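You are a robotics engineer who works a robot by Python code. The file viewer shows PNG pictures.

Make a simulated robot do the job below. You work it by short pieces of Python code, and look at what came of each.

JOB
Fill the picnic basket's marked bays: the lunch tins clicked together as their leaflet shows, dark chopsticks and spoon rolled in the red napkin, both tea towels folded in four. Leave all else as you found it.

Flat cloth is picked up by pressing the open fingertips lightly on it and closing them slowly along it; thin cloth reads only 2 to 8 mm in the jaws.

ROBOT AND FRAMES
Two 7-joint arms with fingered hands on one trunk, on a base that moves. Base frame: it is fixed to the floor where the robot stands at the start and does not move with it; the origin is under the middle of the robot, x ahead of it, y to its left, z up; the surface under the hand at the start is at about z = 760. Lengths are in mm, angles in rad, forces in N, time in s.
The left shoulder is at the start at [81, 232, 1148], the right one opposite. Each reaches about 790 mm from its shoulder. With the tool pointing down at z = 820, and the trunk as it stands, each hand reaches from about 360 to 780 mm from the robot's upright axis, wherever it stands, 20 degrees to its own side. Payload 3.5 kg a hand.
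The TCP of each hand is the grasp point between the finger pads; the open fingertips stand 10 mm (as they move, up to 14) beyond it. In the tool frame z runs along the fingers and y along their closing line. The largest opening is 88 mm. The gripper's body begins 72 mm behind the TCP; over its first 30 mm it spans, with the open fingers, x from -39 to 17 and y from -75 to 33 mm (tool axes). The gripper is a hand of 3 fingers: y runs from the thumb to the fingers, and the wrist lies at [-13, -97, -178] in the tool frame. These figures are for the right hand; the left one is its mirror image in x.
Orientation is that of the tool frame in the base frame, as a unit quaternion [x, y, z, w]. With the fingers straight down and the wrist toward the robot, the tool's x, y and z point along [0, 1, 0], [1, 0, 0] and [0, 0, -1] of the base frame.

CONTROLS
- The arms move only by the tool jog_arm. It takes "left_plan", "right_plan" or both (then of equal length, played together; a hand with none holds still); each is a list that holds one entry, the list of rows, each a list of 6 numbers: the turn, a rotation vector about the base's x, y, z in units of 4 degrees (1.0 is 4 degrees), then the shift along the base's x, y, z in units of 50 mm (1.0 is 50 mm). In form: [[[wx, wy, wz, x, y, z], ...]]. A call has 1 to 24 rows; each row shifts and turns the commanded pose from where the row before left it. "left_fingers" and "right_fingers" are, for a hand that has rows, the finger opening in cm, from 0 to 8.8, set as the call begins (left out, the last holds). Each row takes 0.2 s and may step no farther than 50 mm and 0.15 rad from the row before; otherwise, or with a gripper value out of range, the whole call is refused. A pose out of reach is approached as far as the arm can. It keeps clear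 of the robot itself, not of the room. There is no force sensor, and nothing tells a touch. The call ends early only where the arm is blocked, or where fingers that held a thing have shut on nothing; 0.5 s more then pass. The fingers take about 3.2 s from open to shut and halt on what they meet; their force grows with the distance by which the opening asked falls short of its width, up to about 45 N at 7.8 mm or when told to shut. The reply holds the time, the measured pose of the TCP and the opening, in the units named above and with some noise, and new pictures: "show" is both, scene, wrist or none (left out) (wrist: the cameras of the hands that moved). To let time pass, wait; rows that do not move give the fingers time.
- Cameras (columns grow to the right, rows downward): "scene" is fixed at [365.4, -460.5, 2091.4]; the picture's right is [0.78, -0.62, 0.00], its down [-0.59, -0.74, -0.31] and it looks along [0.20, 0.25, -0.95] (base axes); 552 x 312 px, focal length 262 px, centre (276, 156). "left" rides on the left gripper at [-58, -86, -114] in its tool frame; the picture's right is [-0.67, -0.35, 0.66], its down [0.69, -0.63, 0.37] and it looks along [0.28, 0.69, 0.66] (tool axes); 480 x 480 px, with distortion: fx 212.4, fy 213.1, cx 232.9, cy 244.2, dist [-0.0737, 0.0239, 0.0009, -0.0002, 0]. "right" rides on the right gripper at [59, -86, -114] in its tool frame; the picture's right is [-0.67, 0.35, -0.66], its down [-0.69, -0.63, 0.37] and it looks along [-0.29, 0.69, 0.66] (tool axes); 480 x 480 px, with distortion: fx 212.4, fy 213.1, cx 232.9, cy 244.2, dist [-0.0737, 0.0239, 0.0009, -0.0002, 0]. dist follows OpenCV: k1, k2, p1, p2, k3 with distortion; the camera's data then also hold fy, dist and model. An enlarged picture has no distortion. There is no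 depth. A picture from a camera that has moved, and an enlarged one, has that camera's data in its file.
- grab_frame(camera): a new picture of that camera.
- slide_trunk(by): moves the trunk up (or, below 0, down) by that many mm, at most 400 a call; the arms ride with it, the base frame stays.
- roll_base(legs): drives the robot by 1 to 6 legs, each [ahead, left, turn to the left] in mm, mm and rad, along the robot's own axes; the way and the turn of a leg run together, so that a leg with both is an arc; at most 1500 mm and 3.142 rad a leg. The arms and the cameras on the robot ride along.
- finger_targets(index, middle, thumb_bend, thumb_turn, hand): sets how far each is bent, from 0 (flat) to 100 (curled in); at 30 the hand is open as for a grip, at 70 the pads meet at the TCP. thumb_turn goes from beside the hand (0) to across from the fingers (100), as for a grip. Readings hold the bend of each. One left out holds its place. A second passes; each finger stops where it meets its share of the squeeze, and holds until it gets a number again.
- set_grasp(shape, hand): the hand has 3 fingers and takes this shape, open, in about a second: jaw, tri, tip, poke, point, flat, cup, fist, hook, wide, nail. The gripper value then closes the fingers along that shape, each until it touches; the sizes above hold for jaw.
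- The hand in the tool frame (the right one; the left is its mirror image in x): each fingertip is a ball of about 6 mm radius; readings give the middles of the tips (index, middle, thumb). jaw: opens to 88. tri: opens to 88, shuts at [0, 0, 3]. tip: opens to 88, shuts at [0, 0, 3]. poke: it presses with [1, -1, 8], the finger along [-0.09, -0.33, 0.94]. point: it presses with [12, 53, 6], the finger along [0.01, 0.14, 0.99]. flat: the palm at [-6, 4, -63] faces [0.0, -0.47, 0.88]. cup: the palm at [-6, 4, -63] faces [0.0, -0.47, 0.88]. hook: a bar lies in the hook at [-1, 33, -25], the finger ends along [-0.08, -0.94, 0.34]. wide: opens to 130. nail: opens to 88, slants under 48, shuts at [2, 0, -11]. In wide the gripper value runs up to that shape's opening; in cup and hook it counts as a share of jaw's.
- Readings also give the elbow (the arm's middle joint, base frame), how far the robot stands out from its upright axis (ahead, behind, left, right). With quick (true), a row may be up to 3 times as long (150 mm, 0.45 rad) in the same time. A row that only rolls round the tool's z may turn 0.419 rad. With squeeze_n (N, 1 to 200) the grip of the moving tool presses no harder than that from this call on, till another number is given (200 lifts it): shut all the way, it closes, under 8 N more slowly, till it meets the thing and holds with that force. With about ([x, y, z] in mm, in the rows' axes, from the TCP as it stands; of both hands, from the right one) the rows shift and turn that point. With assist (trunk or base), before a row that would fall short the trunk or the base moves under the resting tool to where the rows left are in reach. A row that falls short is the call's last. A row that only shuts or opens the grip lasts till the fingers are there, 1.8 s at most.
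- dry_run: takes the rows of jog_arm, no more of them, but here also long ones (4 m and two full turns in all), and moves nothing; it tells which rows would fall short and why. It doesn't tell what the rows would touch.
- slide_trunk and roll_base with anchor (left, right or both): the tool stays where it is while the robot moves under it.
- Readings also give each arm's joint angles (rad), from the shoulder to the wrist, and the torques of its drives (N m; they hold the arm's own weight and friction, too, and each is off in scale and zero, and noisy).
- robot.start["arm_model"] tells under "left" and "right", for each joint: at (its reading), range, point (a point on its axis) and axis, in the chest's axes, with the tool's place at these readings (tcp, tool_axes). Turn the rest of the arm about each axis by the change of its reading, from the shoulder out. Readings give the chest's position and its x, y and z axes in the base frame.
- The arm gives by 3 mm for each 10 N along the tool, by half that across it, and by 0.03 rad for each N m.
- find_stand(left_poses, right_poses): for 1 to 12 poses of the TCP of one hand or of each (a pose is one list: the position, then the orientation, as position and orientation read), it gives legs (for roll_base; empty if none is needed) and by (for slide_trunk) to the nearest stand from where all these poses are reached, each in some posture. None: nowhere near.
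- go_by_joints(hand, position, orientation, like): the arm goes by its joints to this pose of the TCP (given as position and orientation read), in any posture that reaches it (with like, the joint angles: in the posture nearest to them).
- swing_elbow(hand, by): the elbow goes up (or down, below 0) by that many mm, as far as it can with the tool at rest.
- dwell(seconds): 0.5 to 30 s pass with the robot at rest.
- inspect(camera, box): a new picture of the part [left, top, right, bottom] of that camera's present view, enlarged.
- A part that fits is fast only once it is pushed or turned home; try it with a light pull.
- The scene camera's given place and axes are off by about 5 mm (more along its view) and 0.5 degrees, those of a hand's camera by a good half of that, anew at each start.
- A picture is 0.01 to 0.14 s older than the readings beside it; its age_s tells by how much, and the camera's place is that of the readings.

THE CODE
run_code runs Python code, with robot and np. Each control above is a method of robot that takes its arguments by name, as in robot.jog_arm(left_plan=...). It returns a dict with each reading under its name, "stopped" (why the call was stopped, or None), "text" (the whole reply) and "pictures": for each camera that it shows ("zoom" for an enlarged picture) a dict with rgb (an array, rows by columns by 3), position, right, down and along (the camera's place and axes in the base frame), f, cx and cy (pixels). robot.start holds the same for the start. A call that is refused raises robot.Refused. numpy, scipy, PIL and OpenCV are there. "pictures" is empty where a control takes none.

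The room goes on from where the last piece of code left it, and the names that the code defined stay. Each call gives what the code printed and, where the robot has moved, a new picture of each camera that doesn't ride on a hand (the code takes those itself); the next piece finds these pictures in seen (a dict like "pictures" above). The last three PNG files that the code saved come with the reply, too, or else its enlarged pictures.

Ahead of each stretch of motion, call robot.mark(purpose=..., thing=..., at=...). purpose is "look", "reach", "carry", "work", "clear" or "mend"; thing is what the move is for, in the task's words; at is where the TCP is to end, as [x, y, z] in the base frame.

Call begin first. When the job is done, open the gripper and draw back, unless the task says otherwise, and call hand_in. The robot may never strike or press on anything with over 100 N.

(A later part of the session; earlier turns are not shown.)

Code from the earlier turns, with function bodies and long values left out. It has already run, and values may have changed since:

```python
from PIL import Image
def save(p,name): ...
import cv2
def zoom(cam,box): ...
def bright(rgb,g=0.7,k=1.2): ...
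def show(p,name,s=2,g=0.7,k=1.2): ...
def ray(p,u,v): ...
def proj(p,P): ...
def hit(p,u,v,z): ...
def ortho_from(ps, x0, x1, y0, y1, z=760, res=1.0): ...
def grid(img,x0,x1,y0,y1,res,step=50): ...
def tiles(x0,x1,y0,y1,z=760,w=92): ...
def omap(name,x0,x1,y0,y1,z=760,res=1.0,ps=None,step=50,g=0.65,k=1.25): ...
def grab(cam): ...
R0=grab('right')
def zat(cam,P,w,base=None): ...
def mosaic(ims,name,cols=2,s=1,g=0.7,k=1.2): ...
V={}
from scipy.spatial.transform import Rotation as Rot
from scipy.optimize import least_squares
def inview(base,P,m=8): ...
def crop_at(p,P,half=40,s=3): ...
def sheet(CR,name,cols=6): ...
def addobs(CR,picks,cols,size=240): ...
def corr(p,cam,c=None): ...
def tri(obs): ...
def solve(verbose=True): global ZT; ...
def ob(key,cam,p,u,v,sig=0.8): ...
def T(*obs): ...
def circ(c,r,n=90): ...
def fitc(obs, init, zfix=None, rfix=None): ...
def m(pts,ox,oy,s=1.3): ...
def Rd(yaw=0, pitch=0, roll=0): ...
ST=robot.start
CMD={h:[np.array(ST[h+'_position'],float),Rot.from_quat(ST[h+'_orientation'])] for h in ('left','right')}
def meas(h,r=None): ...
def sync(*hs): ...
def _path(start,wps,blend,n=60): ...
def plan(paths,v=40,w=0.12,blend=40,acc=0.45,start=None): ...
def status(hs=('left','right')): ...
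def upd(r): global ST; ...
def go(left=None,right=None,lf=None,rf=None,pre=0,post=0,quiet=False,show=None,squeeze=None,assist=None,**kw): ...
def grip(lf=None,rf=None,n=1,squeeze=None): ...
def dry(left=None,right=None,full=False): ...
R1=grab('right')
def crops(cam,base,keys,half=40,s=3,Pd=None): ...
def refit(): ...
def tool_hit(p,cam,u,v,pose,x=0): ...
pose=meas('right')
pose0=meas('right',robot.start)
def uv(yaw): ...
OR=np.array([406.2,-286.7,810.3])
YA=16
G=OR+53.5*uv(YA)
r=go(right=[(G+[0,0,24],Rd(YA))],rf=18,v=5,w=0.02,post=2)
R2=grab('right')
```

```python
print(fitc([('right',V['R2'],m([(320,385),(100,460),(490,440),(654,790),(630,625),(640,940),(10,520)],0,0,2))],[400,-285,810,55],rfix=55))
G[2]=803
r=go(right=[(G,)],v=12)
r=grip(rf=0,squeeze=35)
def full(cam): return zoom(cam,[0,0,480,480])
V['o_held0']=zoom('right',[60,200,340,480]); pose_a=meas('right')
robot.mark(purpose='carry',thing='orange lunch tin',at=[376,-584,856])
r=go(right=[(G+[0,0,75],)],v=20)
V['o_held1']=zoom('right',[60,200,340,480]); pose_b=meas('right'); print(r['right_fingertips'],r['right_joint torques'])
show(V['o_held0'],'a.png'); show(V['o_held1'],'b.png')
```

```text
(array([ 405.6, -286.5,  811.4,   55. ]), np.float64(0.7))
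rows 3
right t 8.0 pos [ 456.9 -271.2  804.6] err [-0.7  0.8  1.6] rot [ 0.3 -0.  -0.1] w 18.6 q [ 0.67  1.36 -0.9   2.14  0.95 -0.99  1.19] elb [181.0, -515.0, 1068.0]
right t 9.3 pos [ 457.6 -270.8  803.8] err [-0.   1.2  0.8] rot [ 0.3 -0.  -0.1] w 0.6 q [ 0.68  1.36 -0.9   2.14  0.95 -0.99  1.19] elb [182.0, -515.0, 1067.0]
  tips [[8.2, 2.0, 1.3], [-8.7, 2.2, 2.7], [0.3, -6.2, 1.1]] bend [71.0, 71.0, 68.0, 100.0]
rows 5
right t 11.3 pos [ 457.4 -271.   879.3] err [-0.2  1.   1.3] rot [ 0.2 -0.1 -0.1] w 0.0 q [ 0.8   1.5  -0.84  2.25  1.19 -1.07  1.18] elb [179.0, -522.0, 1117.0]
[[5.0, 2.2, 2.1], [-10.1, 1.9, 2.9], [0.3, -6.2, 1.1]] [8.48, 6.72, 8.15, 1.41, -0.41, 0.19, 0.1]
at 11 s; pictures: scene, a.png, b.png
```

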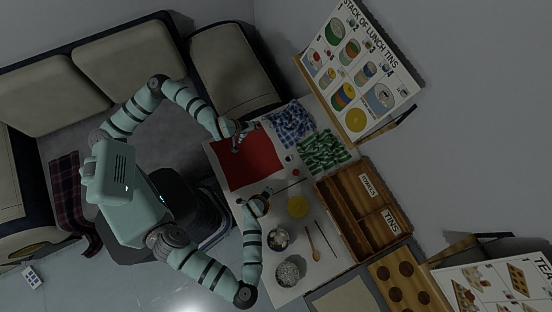

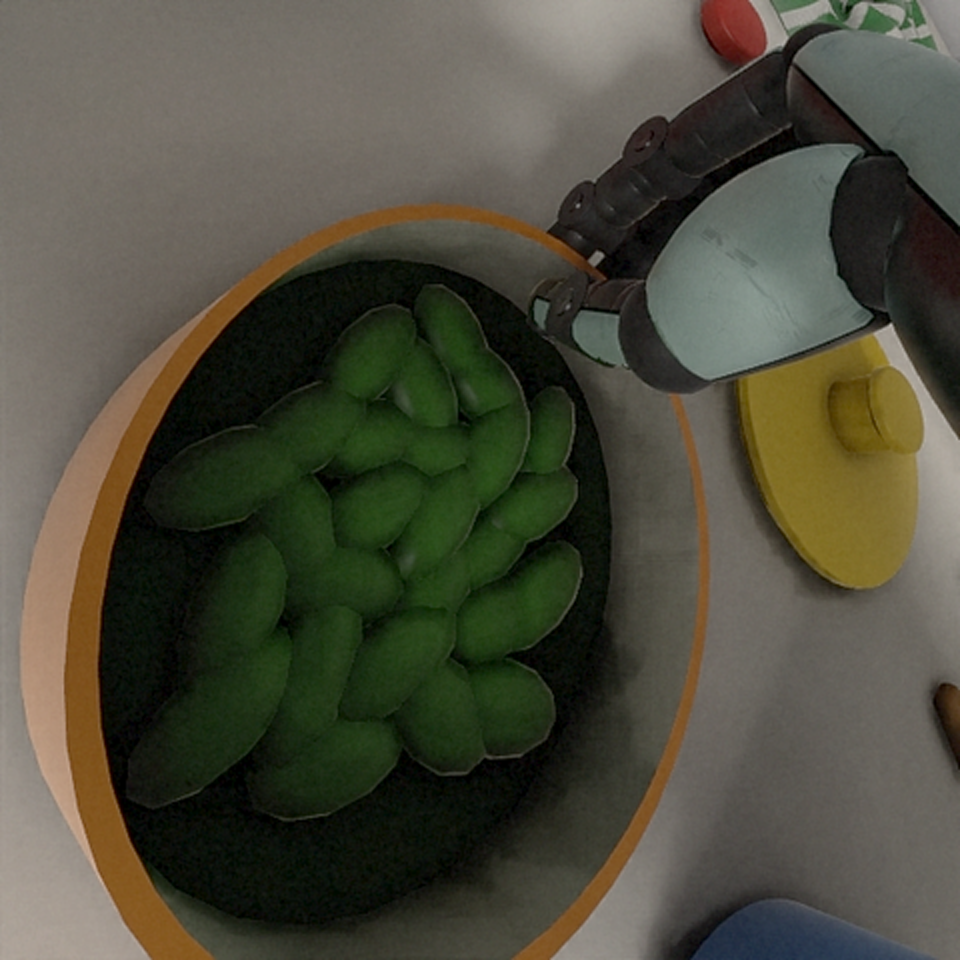

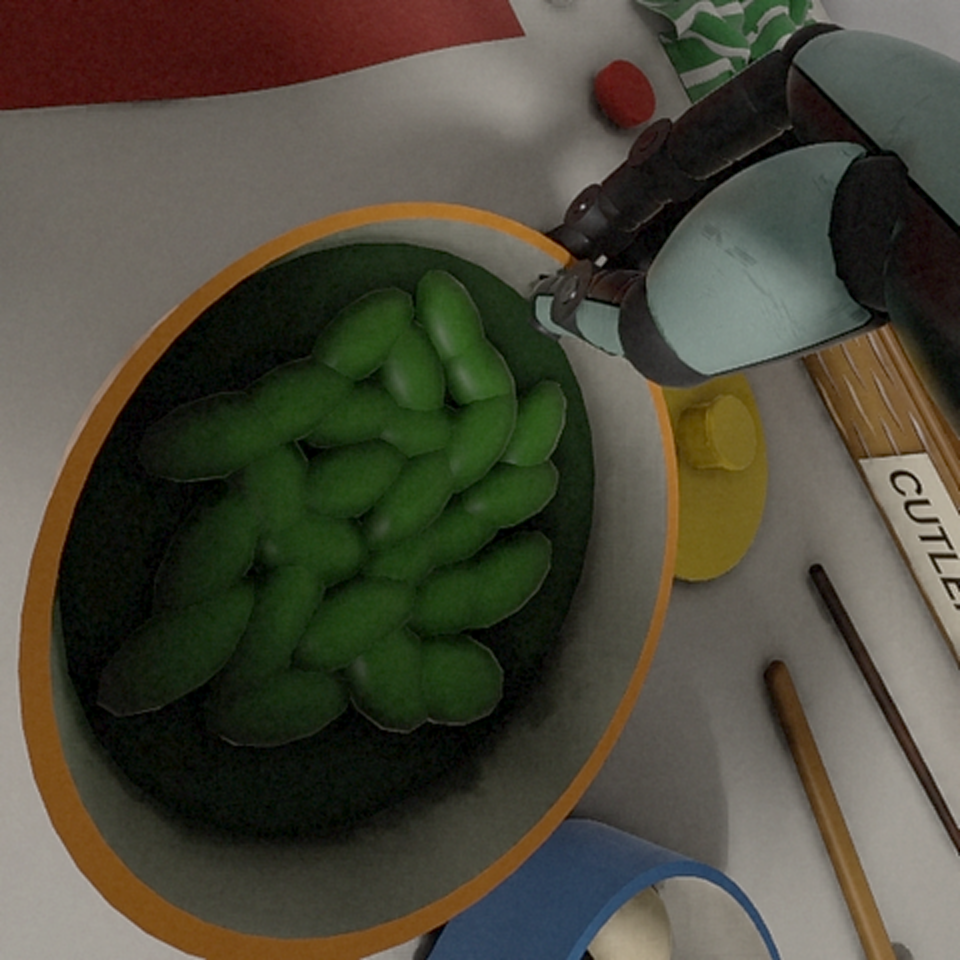

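```python
def circ3(c,n,r,N=120):
    n=np.array(n,float)/np.linalg.norm(n); a=np.cross([0,1,0],n); a/=np.linalg.norm(a); b=np.cross(n,a); t=np.linspace(0,2*np.pi,N,endpoint=False)[:,None]
    return np.array(c)+r*(np.cos(t)*a+np.sin(t)*b)
def fit3(obs,c0,r,n0=(0,0),level=False):
    Q=[(corr(p,c),np.array(uvs,float)) for c,p,uvs in obs]
    def f(x):
        n=np.array([x[3],x[4],1]); n/=np.linalg.norm(n); out=[]
        for q,uvs in Q:
            d=np.array([ray(q,u,v) for u,v in uvs]); o=q['position']
            h=o+d*(((x[:3]-o)@n)/(d@n))[:,None]; out+=list(np.linalg.norm(h-x[:3],axis=1)-r)
        if level: out+=[x[3]*1e4,x[4]*1e4]
        return out
    s=least_squares(f,np.r_[c0,n0],loss='soft_l1',f_scale=0.3); n=np.array([s.x[3],s.x[4],1]); n/=np.linalg.norm(n)
    return s.x[:3],n,np.percentile(np.abs(s.fun),80)
def colmask(rgb,name):
    h=cv2.cvtColor(cv2.GaussianBlur(np.asarray(rgb),(0,0),0.8),cv2.COLOR_RGB2HSV).astype(float); H,S,Vv=h[...,0]*2,h[...,1]/255,h[...,2]
    lo,hi={'orange':(18,42),'blue':(195,230),'green':(110,150),'yellow':(42,62),'red':(-12,12)}[name]
    Hh=(H-lo)%360; return (Hh<hi-lo)&(S>0.35)&(Vv>12)
def edges(p,cam,c,n,r,sr=5,N=120,thr=6):
    q=corr(p,cam); C=circ3(c,n,r,N); C2=circ3(c,n,r+1,N); a=proj(q,C); b=proj(q,C2)
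    tng=np.roll(a,-1,0)-np.roll(a,1,0); nr=np.c_[tng[:,1],-tng[:,0]]; nr/=np.linalg.norm(nr,axis=1)[:,None]; nr*=np.sign(((b-a)*nr).sum(1))[:,None]
    im=cv2.GaussianBlur(np.asarray(p['rgb']).astype(np.float32),(0,0),0.7); ts=np.arange(-sr,sr+.01,.25); out=[]
    for i in range(N):
        pts=(a[i]+ts[:,None]*nr[i]).astype(np.float32)
        if pts.min()<2 or pts[:,0].max()>im.shape[1]-3 or pts[:,1].max()>im.shape[0]-3: continue
        s=cv2.remap(im,pts[None,:,0],pts[None,:,1],cv2.INTER_LINEAR)[0]; g=np.linalg.norm(s[4:]-s[:-4],axis=1); j=g.argmax()
        if g[j]>thr and 0<j<len(g)-1: out.append(pts[j+2])
    return np.array(out)
def overlay(p,cam,circles,name=None,s=2,pts=None):
    q=corr(p,cam); a=cv2.resize(bright(p['rgb']),None,fx=s,fy=s,interpolation=cv2.INTER_CUBIC)
    for c,n,r in circles:
        for u,v in proj(q,circ3(c,n,r,100)): cv2.circle(a,(int(round((u+.5)*s-.5)),int(round((v+.5)*s-.5))),1,(255,0,255),-1)
    if pts is not None:
        for u,v in pts: cv2.circle(a,(int(round((u+.5)*s-.5)),int(round((v+.5)*s-.5))),2,(0,255,255),-1)
    if name: Image.fromarray(a).save(name)
    return a
c0,n0,e=fit3([('right',V['o_held0'],m([(430,205),(250,275),(120,445),(65,680),(120,910),(710,560),(665,790),(560,950),(540,228)],0,0,2))],[406,-286,810],55); print(c0,n0,e)
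c1,n1,e=fit3([('right',V['o_held1'],m([(420,202),(240,260),(90,430),(19,670),(90,880),(400,945),(575,812),(678,540),(665,400),(540,233)],0,0,2))],[406,-286,880],55); print(c1,n1,e,np.degrees(np.arccos(n1[2])))
overlay(V['o_held1'],'right',[(c1,n1,55)],'a.png')
```

```text
[ 406.70459579 -285.62899637  811.33932049] [-0.0012696  -0.0041419   0.99999062] 0.12866583221385214
[ 405.23805609 -283.13591062  877.07300166] [-0.16511257 -0.04912855  0.98505037] 0.3882700101920619 9.919629264251498
at 11 s; pictures: a.png
```

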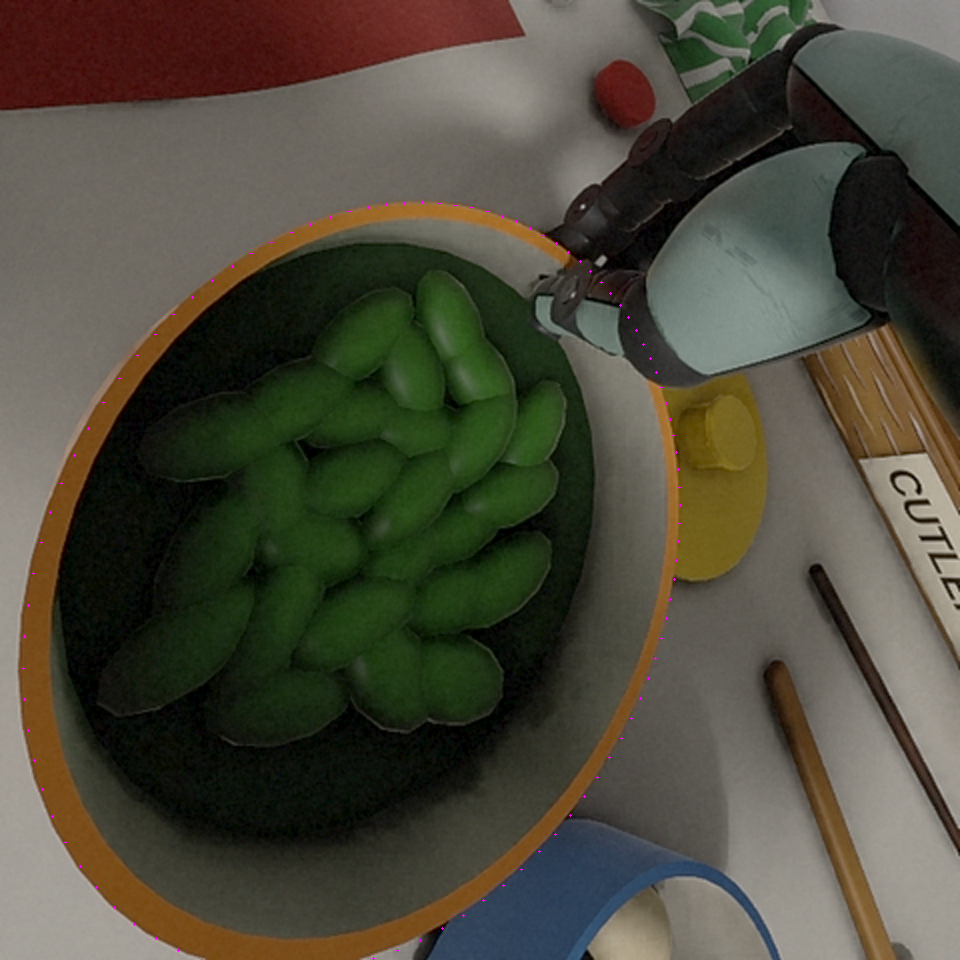

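```python
def autoc(views,c,r,n=(0,0,1),level=True,zfix=None,it=3,sr=5):
    c=np.array(c,float); n=np.array(n,float)
    for k in range(it):
        obs=[(cam,p,edges(p,cam,c,n,r,sr=sr if k==0 else 2.5)) for cam,p in views]; obs=[o for o in obs if len(o[2])]
        if zfix is None: c,n,e=fit3(obs,c,r,n[:2]/n[2],level)
        else:
            Q=[(corr(p,cam),u) for cam,p,u in obs]
            f=lambda x:np.concatenate([[np.hypot(*(hit(q,a,b,zfix)[:2]-x))-r for a,b in u] for q,u in Q])
            s=least_squares(f,c[:2],loss='soft_l1',f_scale=0.3); c=np.r_[s.x,zfix]; e=np.percentile(np.abs(s.fun),80)
    return c.round(2),n.round(4),round(float(e),2)
print('or scene',autoc([('scene',V['S_or'])],[407,-286,811],55,zfix=811,sr=3))
print('or R0',autoc([('right',V['R0_or'])],[406,-286,811],55,zfix=811,sr=3), 'R1',autoc([('right',V['R1_or'])],[406,-286,811],55,zfix=811,sr=3))
print('gr scene',autoc([('scene',V['S_gr'])],[325,-600,811],55,zfix=811,sr=3))
print('gr R0',autoc([('right',V['R0_gr'])],[324.5,-599.6,812],55,sr=3),autoc([('right',V['R0_gr'])],[324.5,-600,811],55,zfix=811,sr=3))
print('bl scene',autoc([('scene',V['S_bl1'])],[385.5,-459,811],55,zfix=811,sr=3),'R0',autoc([('right',V['R0_bl'])],[385,-459,811],55,zfix=811,sr=3))
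print('held',autoc([('right',V['o_held1'])],c1,55,n1,level=False,sr=4))
```

```text
or scene (array([ 406.1 , -286.65,  811.  ]), array([0., 0., 1.]), 0.14)
or R0 (array([ 405.86, -286.71,  811.  ]), array([0., 0., 1.]), 0.1) R1 (array([ 405.64, -286.71,  811.  ]), array([0., 0., 1.]), 0.19)
gr scene (array([ 324.57, -600.15,  811.  ]), array([0., 0., 1.]), 0.12)
gr R0 (array([ 324.65, -600.75,  810.76]), array([ 0., -0.,  1.]), 0.14) (array([ 324.61, -600.54,  811.  ]), array([0., 0., 1.]), 0.15)
bl scene (array([ 384.76, -458.19,  811.  ]), array([0., 0., 1.]), 0.14) R0 (array([ 384.73, -458.35,  811.  ]), array([0., 0., 1.]), 0.11)
held (array([ 404.92, -282.78,  876.74]), array([-0.1767, -0.0495,  0.983 ]), 0.12)
at 11 s; pictures: none, as the robot has not moved
```

```python
GR=np.array([324.6,-600.4,811.0])
def inhand(c,n,h='right'):
    p,R=meas(h); return R.inv().apply(c-p),R.inv().apply(n)
def place_pose(ih,target,h='right',dyaw=0):
    # commanded pose that puts the held circle level at target (allows for the standing error)
    p,R=meas(h); n=R.apply(ih[1]); ax=np.cross(n,[0,0,1]); a=np.arcsin(np.linalg.norm(ax))
    dR=Rot.from_euler('z',dyaw,degrees=True)*Rot.from_rotvec(ax/max(np.linalg.norm(ax),1e-9)*a); R2=dR*R
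    p2=np.array(target)-R2.apply(ih[0]); return p2-(p-CMD[h][0]),dR*CMD[h][1]
c1,n1,_=autoc([('right',V['o_held1'])],c1,55,n1,level=False,sr=4)
IH=inhand(c1,n1); print(IH)
pp,RR=place_pose(IH,GR+[0,0,53+14]); print(pp)
r=go(right=[(pp*0.5+CMD['right'][0]*0.5+[0,0,12],RR),(pp+[0,0,10],RR),(pp,)],v=[35,35,8],blend=[100,8],acc=0.25)
def held(box,r=55,sr=6,cam='right'):
    global IH
    p=zoom(cam,box); ps,R=meas(cam); c,n,e=autoc([(cam,p)],ps+R.apply(IH[0]),r,R.apply(IH[1]),level=False,sr=sr,it=4)
    print('held',c,n,e,'tilt',np.degrees(np.arccos(n[2])).round(1)); IH=inhand(c,n,cam); return p,c,n
p,c,n=held([40,200,320,480]); overlay(p,'right',[(c,n,55),(GR,[0,0,1],55)],'a.png')
show(zat('scene',GR+[0,0,60],60),'b.png')
```

```text
(array([  3.07885382, -53.70524029,   2.39587659]), array([ 0.00329765, -0.18035894, -0.98357609]))
[ 376.88158955 -589.69271444  869.3602033 ]
rows 13
right t 14.3 pos [ 376.9 -588.3  870.4] err [0.  1.4 1. ] rot [ 0.1 -0.2  0. ] w 0.0 q [ 0.59  1.98 -1.12  1.58  2.67 -0.68 -0.71] elb [93.0, -524.0, 1223.0]
held [ 325.13 -600.18  878.06] [0.0093 0.0034 1.    ] 0.12 tilt 0.0
at 14 s; pictures: scene, a.png, b.png
```

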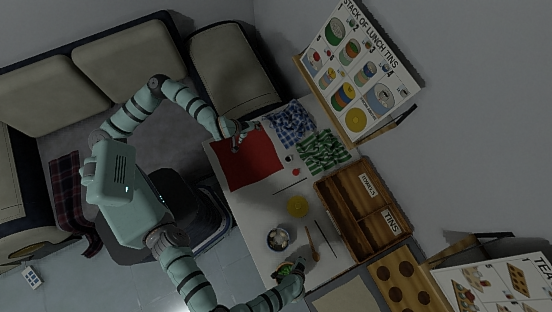

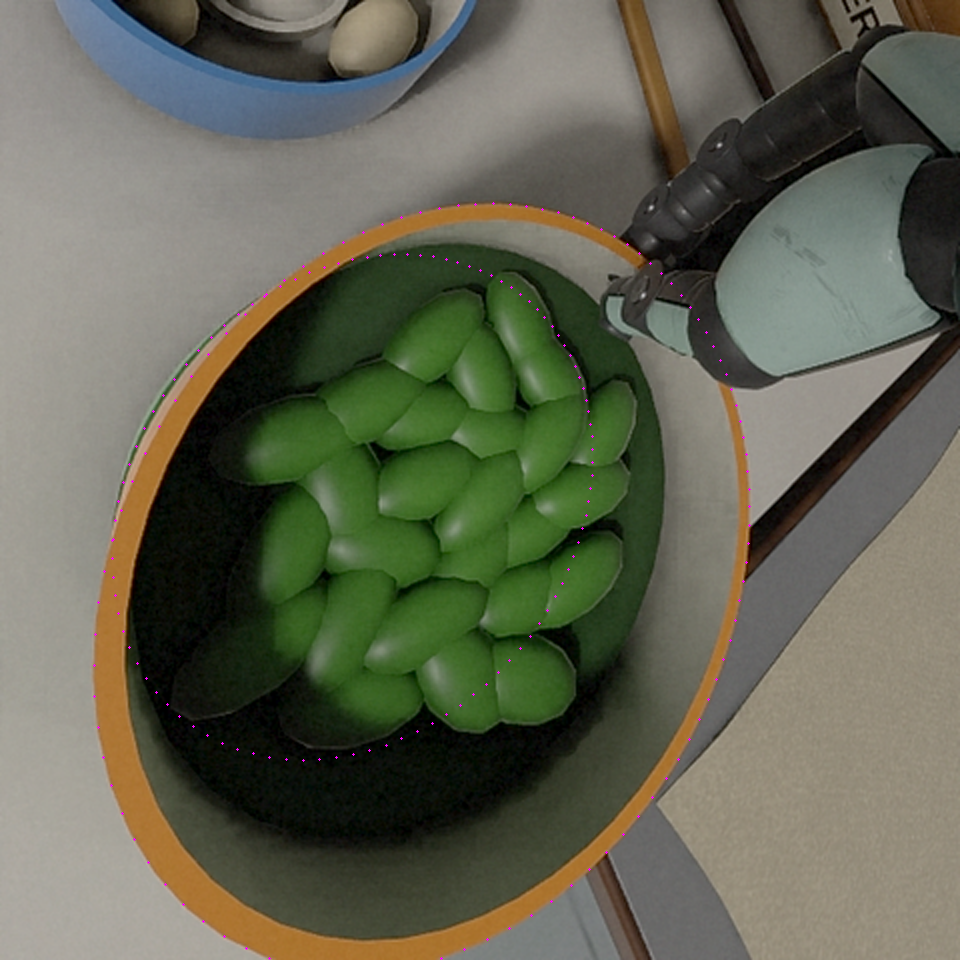

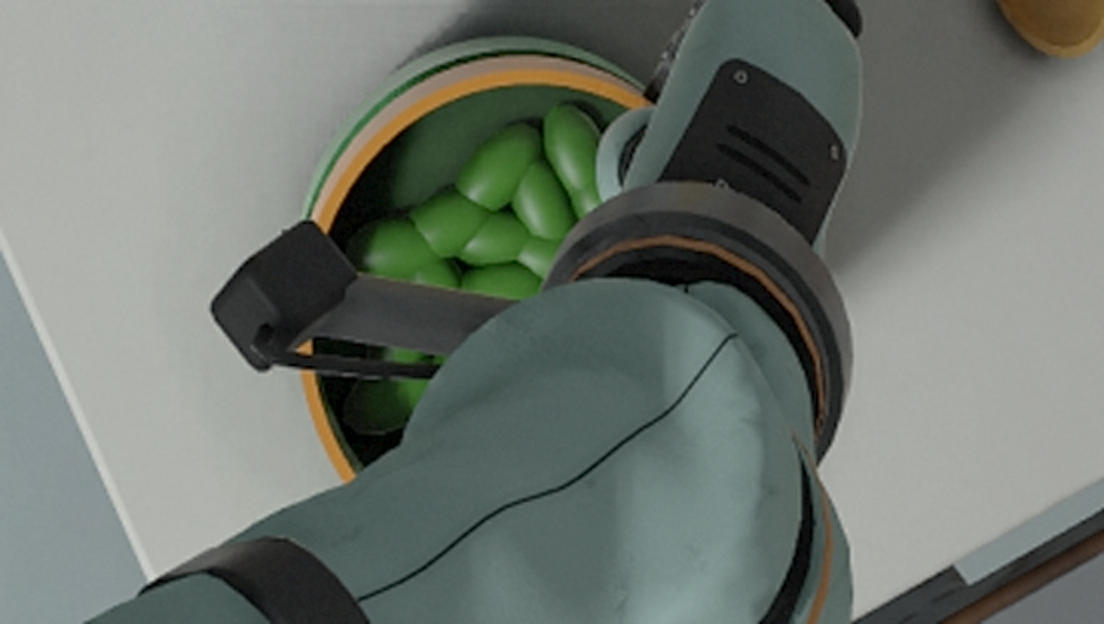

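```python
tq0=ST['right_joint torques']
r=go(right=[(CMD['right'][0]+[0,0,-18],)],v=4)
print(tq0,r['right_joint torques'],r['right_fingertips'])
p,c,n=held([40,200,320,480],sr=8); overlay(p,'right',[(c,n,55),(GR,[0,0,1],55)],'a.png')
```

```text
rows 5
right t 16.2 pos [ 376.4 -588.5  852.5] err [-0.5  1.2  1.1] rot [ 0.1 -0.2  0. ] w 0.0 q [ 0.58  1.94 -1.13  1.57  2.66 -0.65 -0.74] elb [98.0, -527.0, 1213.0]
[4.8, 11.77, 6.33, -2.73, 0.35, 0.24, 0.04] [5.08, 12.77, 6.63, -2.02, 0.25, 0.23, 0.04] [[4.2, 2.6, 1.9], [-10.3, 3.1, 3.3], [0.3, -6.2, 1.1]]
held [ 324.93 -600.08  860.66] [0.0193 0.0041 0.9998] 0.11 tilt 1.1
at 16 s; pictures: scene, a.png
```

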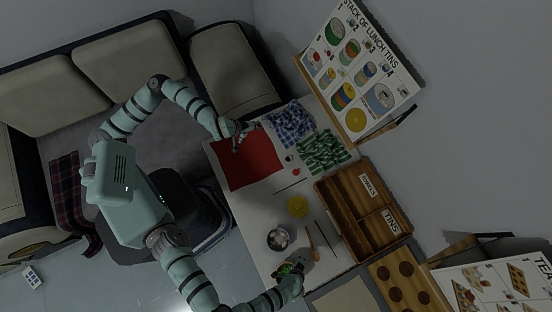

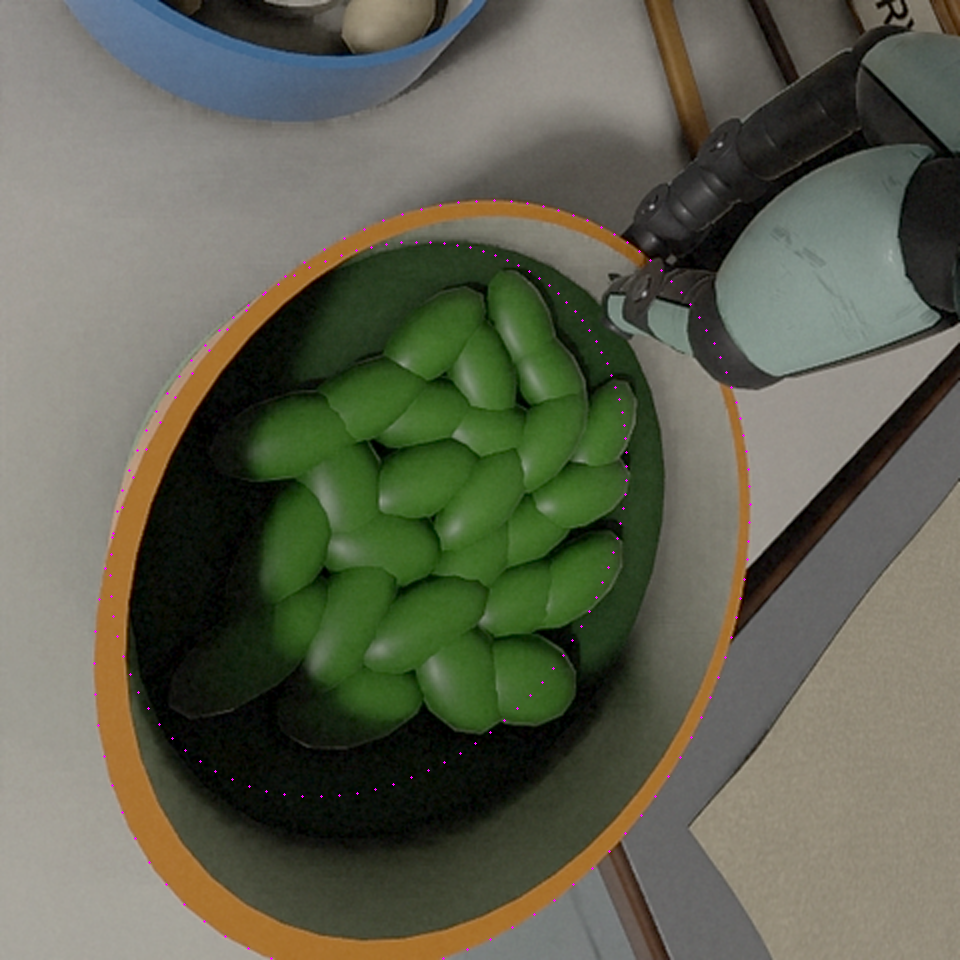

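```python
robot.mark(purpose='work',thing='orange lunch tin',at=[376,-589,847])
r=go(right=[(CMD['right'][0]+[0,0,-5],)],v=3)
print(r['right_joint torques'],r['right_fingertips'])
p,c,n=held([40,200,320,480],sr=10); overlay(p,'right',[(c,n,55),(GR,[0,0,1],55)],'a.png')
```

```text
rows 2
right t 16.9 pos [ 376.5 -588.   849.1] err [-0.4  1.7  2.7] rot [ 0.1 -0.2  0. ] w 0.0 q [ 0.57  1.93 -1.13  1.57  2.66 -0.64 -0.74] elb [99.0, -528.0, 1211.0]
[4.26, 12.12, 5.52, -1.73, 0.03, 0.09, 0.05] [[4.2, 2.6, 1.9], [-10.3, 3.1, 3.3], [-0.2, -4.7, 1.5]]
held [ 325.48 -599.44  856.16] [-1.810e-02 -3.000e-04  9.998e-01] 0.28 tilt 1.1
at 17 s; pictures: scene, a.png
```

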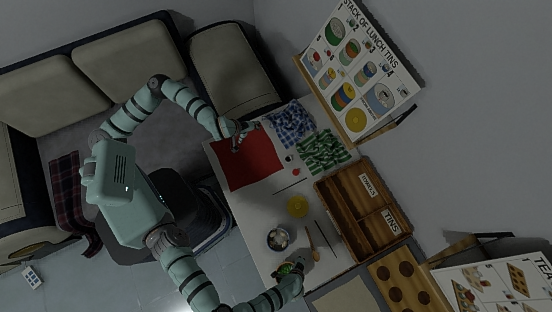

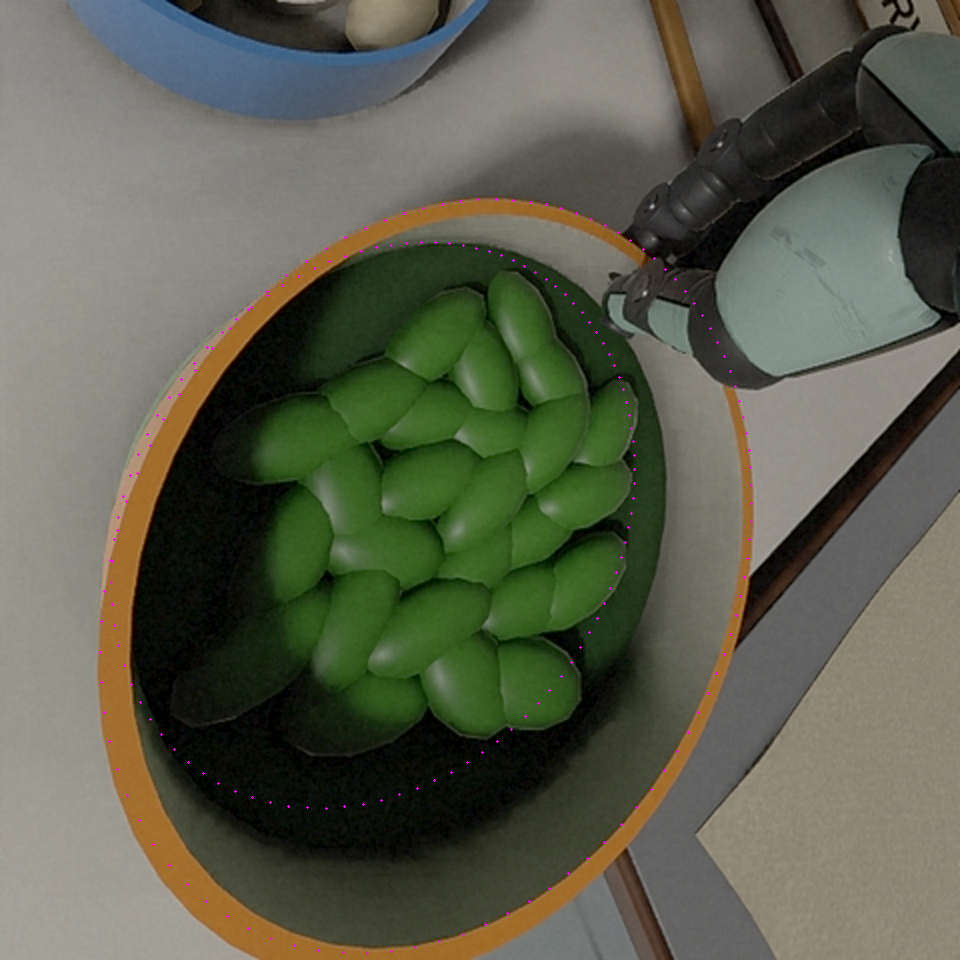

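```python
def edges(p,cam,c,n,r,sr=5,N=120,thr=6):
    q=corr(p,cam); C=circ3(c,n,r,N); C2=circ3(c,n,r+1,N); a=proj(q,C); b=proj(q,C2)
    tng=np.roll(a,-1,0)-np.roll(a,1,0); nr=np.c_[tng[:,1],-tng[:,0]]; nr/=np.linalg.norm(nr,axis=1)[:,None]; nr*=np.sign(((b-a)*nr).sum(1))[:,None]
    im=cv2.GaussianBlur(np.asarray(p['rgb']).astype(np.float32),(0,0),0.7); ts=np.arange(-sr,sr+.01,.25); out=[]
    sc=np.array({'orange':[1,0,-1],'blue':[-1,0,1],'green':[-.7,1,-.3],'yellow':[.5,.5,-1],'red':[1,-.5,-.5],'white':[.33,.33,.33]}[ECOL]) if ECOL else None
    for i in range(N):
        pts=(a[i]+ts[:,None]*nr[i]).astype(np.float32)
        if pts.min()<2 or pts[:,0].max()>im.shape[1]-3 or pts[:,1].max()>im.shape[0]-3: continue
        s=cv2.remap(im,pts[None,:,0],pts[None,:,1],cv2.INTER_LINEAR)[0]; d=s[:-4]-s[4:]
        g=np.linalg.norm(d,axis=1) if sc is None else d@sc; j=g.argmax()
        if g[j]>thr and 0<j<len(g)-1: out.append(pts[j+2])
    return np.array(out)
ECOL='orange'
p,c,n=held([40,200,320,480],sr=14); overlay(p,'right',[(c,n,55)],'a.png')
```

```text
held [ 325.55 -599.36  858.73] [0.0448 0.0122 0.9989] 0.12 tilt 2.7
at 17 s; pictures: a.png
```

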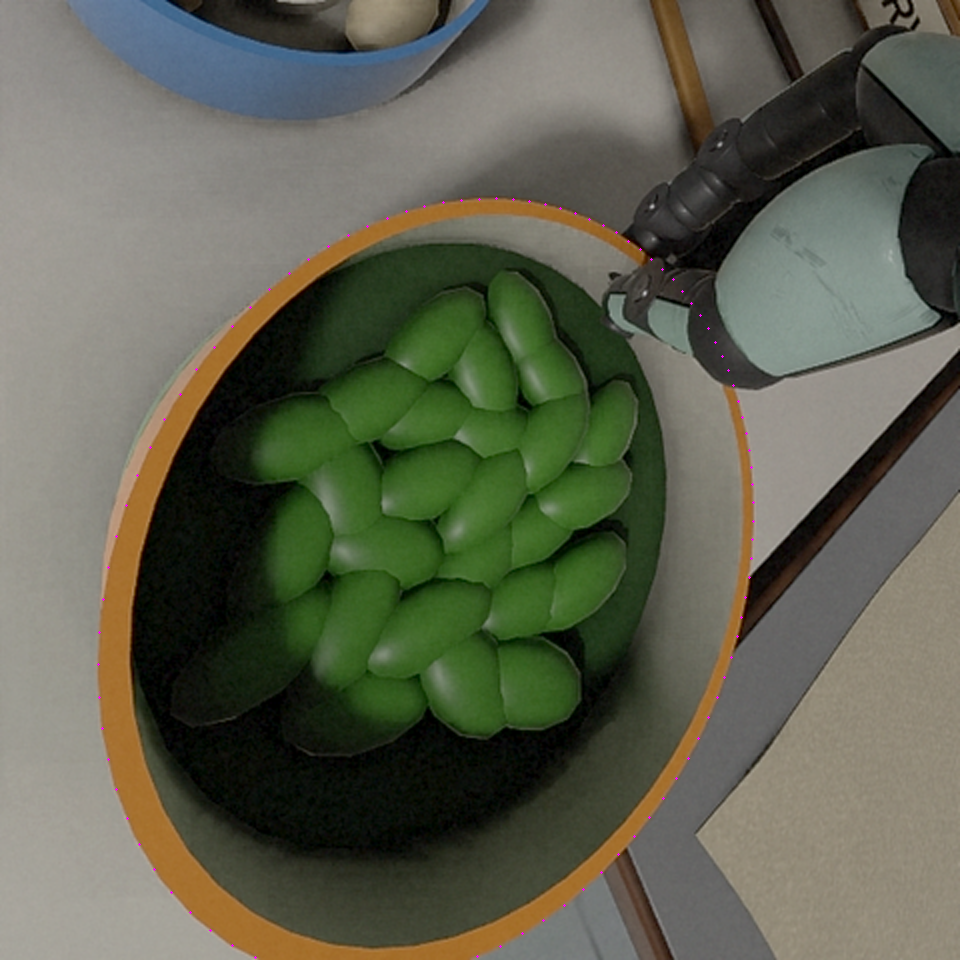

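```python
robot.mark(purpose='work',thing='orange lunch tin',at=[325,-600,850])
p0=CMD['right'][0]
C=np.array([325.2,-600.6,874])
r=go(right=[(p0+[0,0,24],),(C,Rd(8))],rf=95,pre=3,v=[9,7],w=0.03,blend=10,post=1)
print(r['right_fingertips'],r['right_bend'])
def tips(h='right'):
    p,R=meas(h); return (p+R.apply(np.array(ST[h+'_fingertips']))).round(1)
print(tips())
def seen_c(c,r,col,w=300,cam='right',n=(0,0,1),sr=12,name='a.png',level=False):
    global ECOL
    ECOL=col; p=zat(cam,c,w); c,n,e=autoc([(cam,p)],c,r,n,level=level,sr=sr,it=4); print(col,c,n,e,'tilt',np.degrees(np.arccos(min(1,n[2]))).round(1)); 
    if name: overlay(p,cam,[(c,n,r)],name)
    return c,n
c,n=seen_c([325,-600,859],55,'orange',w=260)
```

```text
rows 15
right t 21.7 pos [ 324.  -599.4  875.6] err [-1.2  1.2  1.6] rot [ 0.  -0.2  0. ] w 93.2 q [ 1.4   2.19 -2.03  1.74  2.88 -0.48 -1.08] elb [25.0, -517.0, 1232.0]
[[5.4, 50.8, 1.7], [-9.2, 52.0, 1.1], [0.2, -54.0, -0.6]] [28.0, 28.0, 38.0, 98.0]
[[ 373.6 -587.   874. ]
 [ 376.8 -601.2  874.6]
 [ 270.5 -606.7  876. ]]
orange [ 324.22 -599.93  857.72] [ 1.7e-03 -6.0e-04  1.0e+00] 0.15 tilt 0.0
at 22 s; pictures: scene, a.png
```

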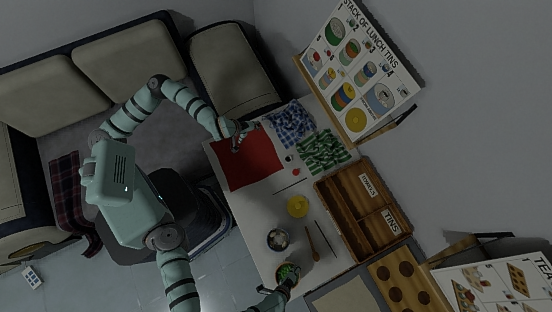

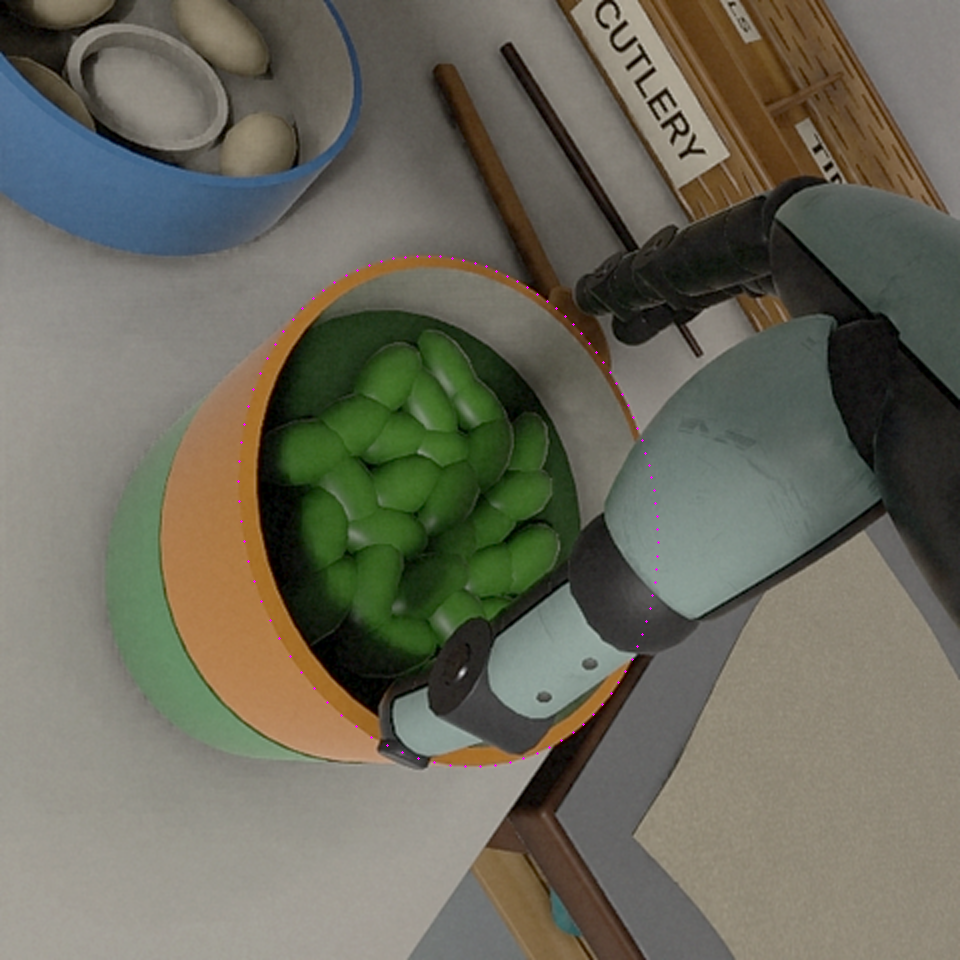

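```python
C=np.array([326.5,-600.6,862])
r=go(right=[(C,),(C-[0,0,8],)],v=[6,3])
print(tips(),r['right_joint torques'])
c,n=seen_c([324.2,-600,857],55,'orange',w=260,sr=7)
```

```text
rows 5
right t 23.4 pos [ 325.4 -599.4  858.7] err [-1.1  1.2  4.7] rot [-0.2  0.6  0. ] w 100.2 q [ 1.53  2.15 -2.17  1.71  2.85 -0.45 -1.09] elb [33.0, -522.0, 1221.0]
[[ 377.2 -587.2  860.4]
 [ 378.2 -601.3  857. ]
 [ 271.  -607.6  859.9]] [-0.17, 0.56, 2.95, -0.67, -0.13, 0.02, -0.03]
orange [ 320.69 -600.78  859.6 ] [-0.0592 -0.0182  0.9981] 0.15 tilt 3.5
at 23 s; pictures: scene, a.png
```

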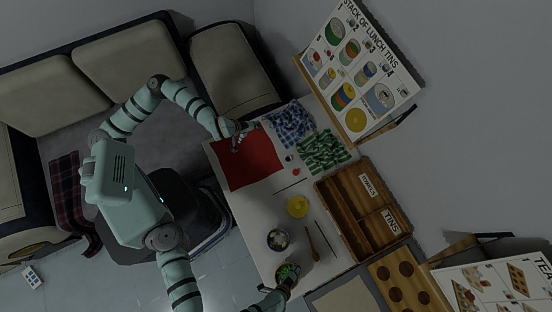

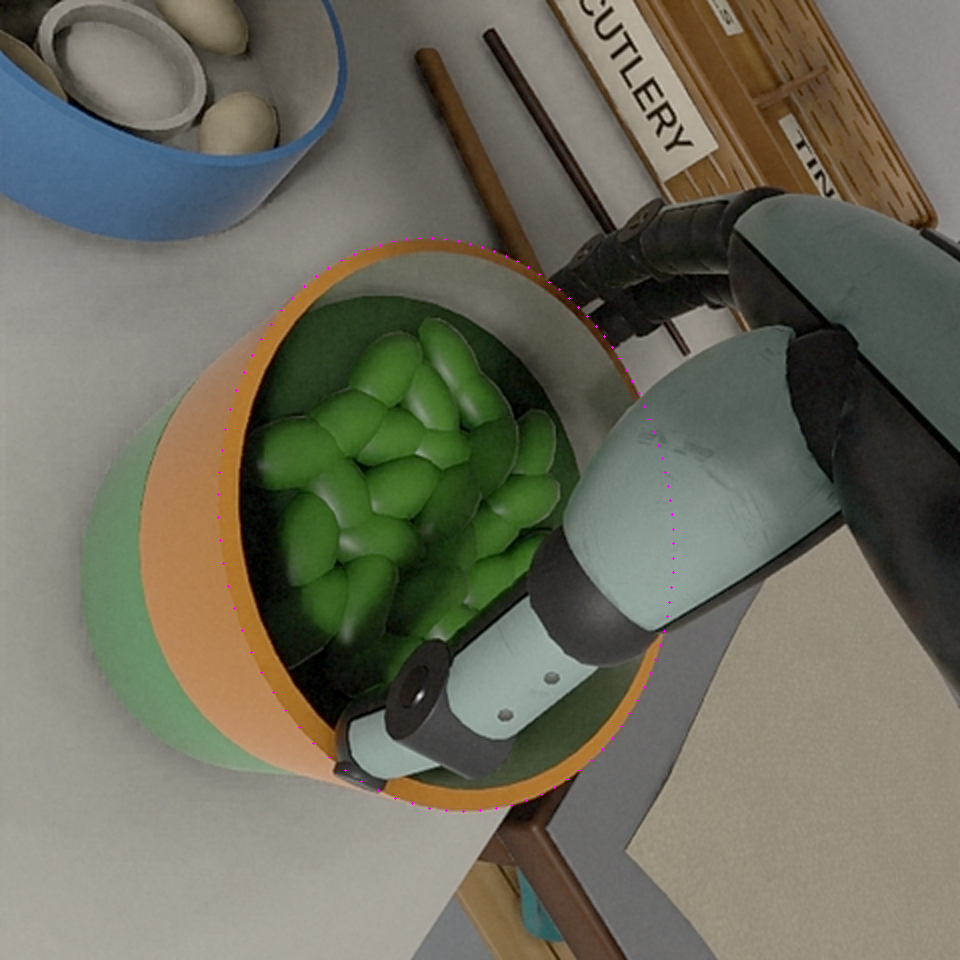

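```python
robot.mark(purpose='work',thing='orange lunch tin',at=[310,-603,825])
r=go(right=[([322,-601,868],)],v=8)
r=upd(robot.finger_targets(index=0,middle=0,thumb_bend=0,thumb_turn=100,hand='right')); print(r['right_fingertips'],r['right_bend'])
c,n=seen_c([324.2,-600,857.7],55,'orange',w=260,sr=9)
V['flat']=zoom('right',[140,160,400,420]); show(V['flat'],'b.png'); pose_f=meas('right')
```

```text
STOPPED: stopped in row 3 (right hand): the held thing left the tool; the commanded pose is now the measured one
t: 24.2
left_position: [541.7, -55.7, 1079.5]
left_orientation: [0.708, 0.707, 0.004, -0.001]
left_grip_width: 87.6
left_shape: jaw
left_bend: [30.0, 30.0, 30.0, 97.0]
left_fingertips: [[-5.0, 49.2, 2.3], [9.2, 49.8, 3.3], [-0.5, -50.2, 1.1]]
left_joint angles: [2.039, 0.548, -1.367, 1.513, 1.824, -1.765, 1.974]
left_joint torques: [13.85, 3.07, 7.06, -1.63, -0.37, 0.05, -0.2]
left_elbow: [365.0, 235.0, 1250.0]
right_position: [320.7, -599.8, 867.4]
right_orientation: [0.655, 0.755, 0.001, 0.002]
right_grip_width: 91.7
right_shape: wide
right_bend: [29.0, 28.0, 34.0, 98.0]
right_fingertips: [[
right t 24.2 pos [ 320.7 -599.8  867.4] err [0. 0. 0.] rot [0. 0. 0.] w 91.7 q [ 1.59  2.2  -2.18  1.73  2.76 -0.48 -1.02] elb [19.0, -519.0, 1220.0]
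[[10.0, 80.9, -21.5], [-8.2, 87.6, -15.9], [1.9, -66.3, -5.3]] [0.0, 1.0, 5.0, 98.0]
orange [ 289.15 -606.55  857.77] [ 6.4e-03 -4.0e-04  1.0e+00] 0.13 tilt 0.0
at 25 s; pictures: scene, a.png, b.png
```

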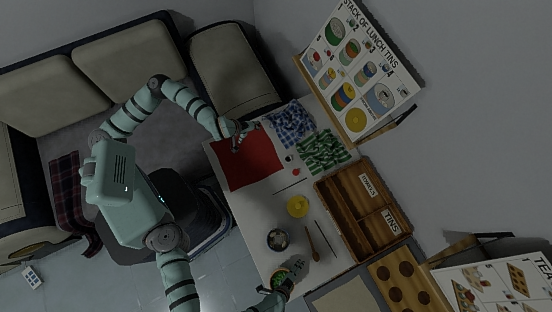

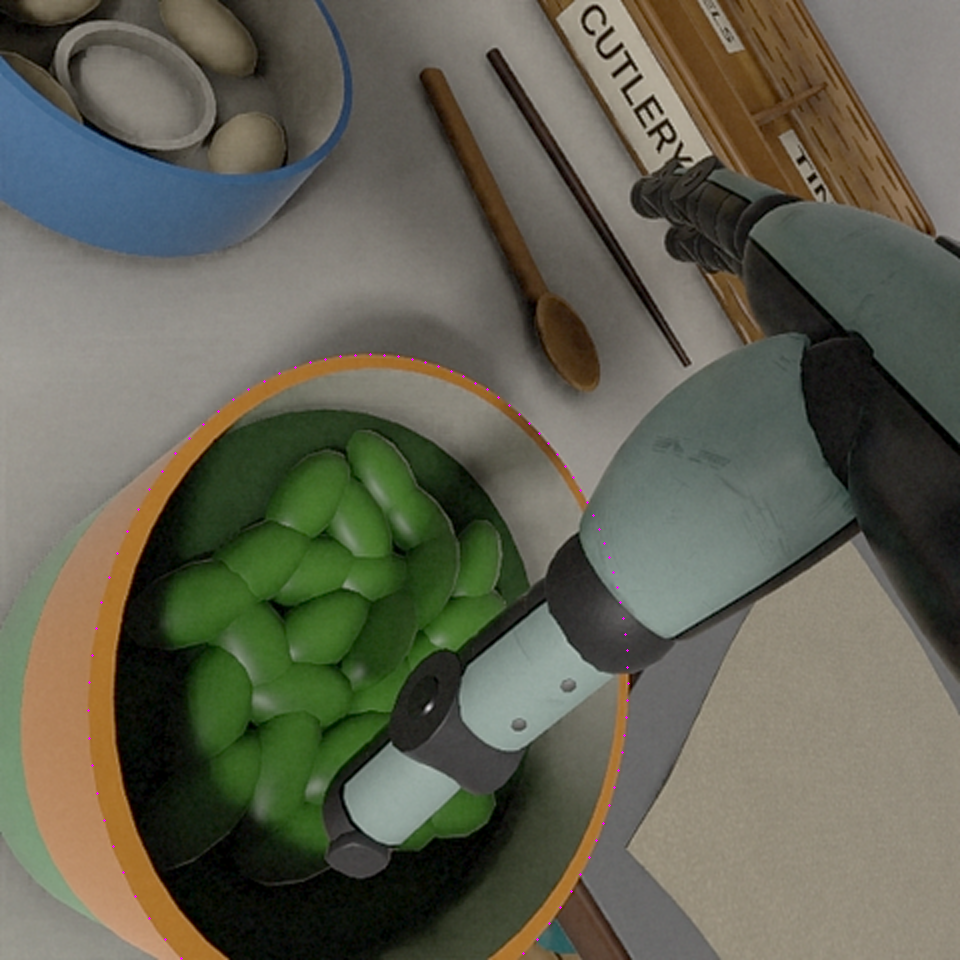

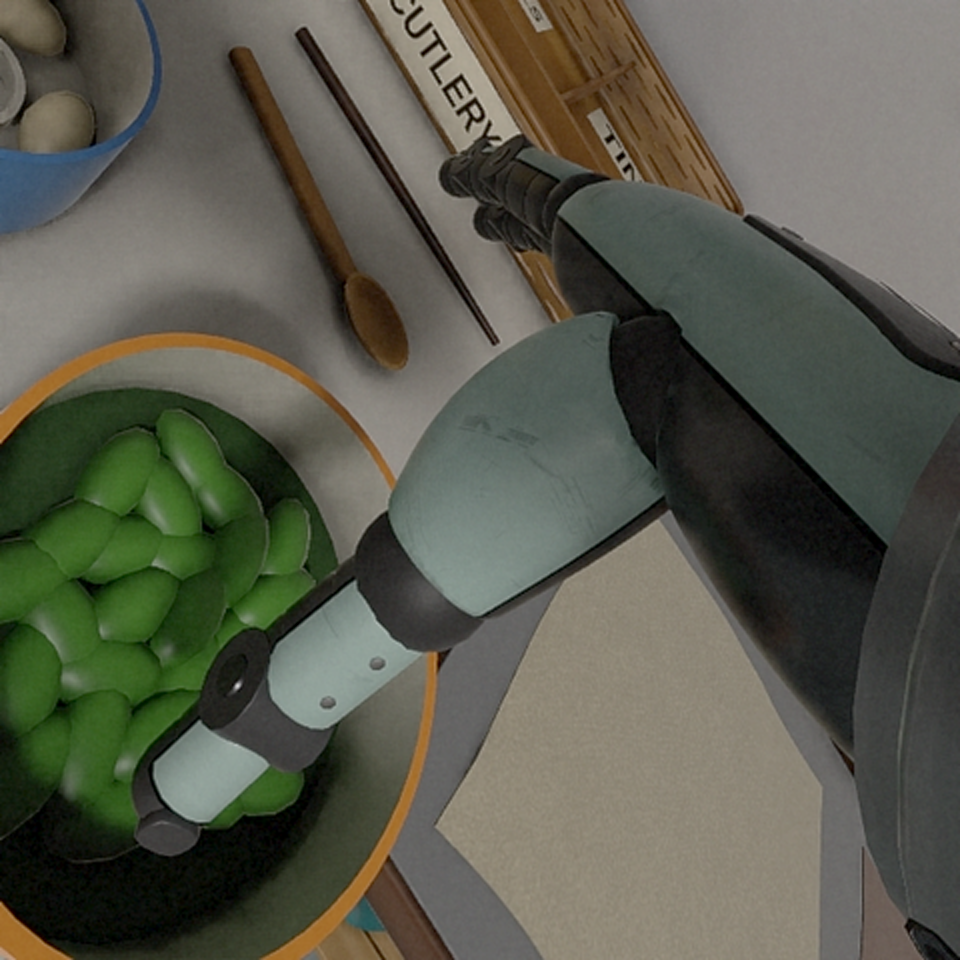

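```python
r=upd(robot.grab_frame(camera='right')) if False else None
pose=meas('right'); print(pose[0],ST['right_fingertips'])
for n_,(u,v),x in (('thumb tip',(168,825),1.9),('thumb IP',(265,703),1.5),('thumb MCP',(418,585),1),('thenar',(520,460),0),('index tip',(458,177),10),('index DIP',(485,172),10),('index PIP',(515,172),10),('index MCP',(585,215),10),('mid tip',(490,221),-8.2)):
    print(n_,tool_hit(V['flat'],'right',u/2,v/2,pose,x))
p=zat('scene',[320,-600,900],70); show(p,'a.png')
p=zoom('right',[250,170,350,270]); show(p,'b.png')
r=robot.dry_run(right_plan=[[[0,0,0,0,0,0]]]); print(r['text'])
```

```text
[ 321.7 -600.   866.9] [[10.0, 80.9, -21.5], [-8.2, 87.6, -15.9], [1.9, -66.3, -5.3]]
thumb tip [  1.9 -69.5  -9.4]
thumb IP [  1.5 -53.1 -19.5]
thumb MCP [  1.  -37.4 -42.9]
thenar [  0.  -18.5 -54.9]
index tip [ 10.   79.6 -20.9]
index DIP [ 10.   71.  -32.2]
index PIP [ 10.   59.5 -43.8]
index MCP [ 10.   22.7 -66.6]
mid tip [ -8.2  87.2 -15.1]
every row is in reach
right fingertips at the last pose, as now bent (base frame): [[400.0, -579.0, 888.0], [410.0, -597.0, 883.0], [256.0, -608.0, 873.0]]
at 25 s; pictures: scene, a.png, b.png
```

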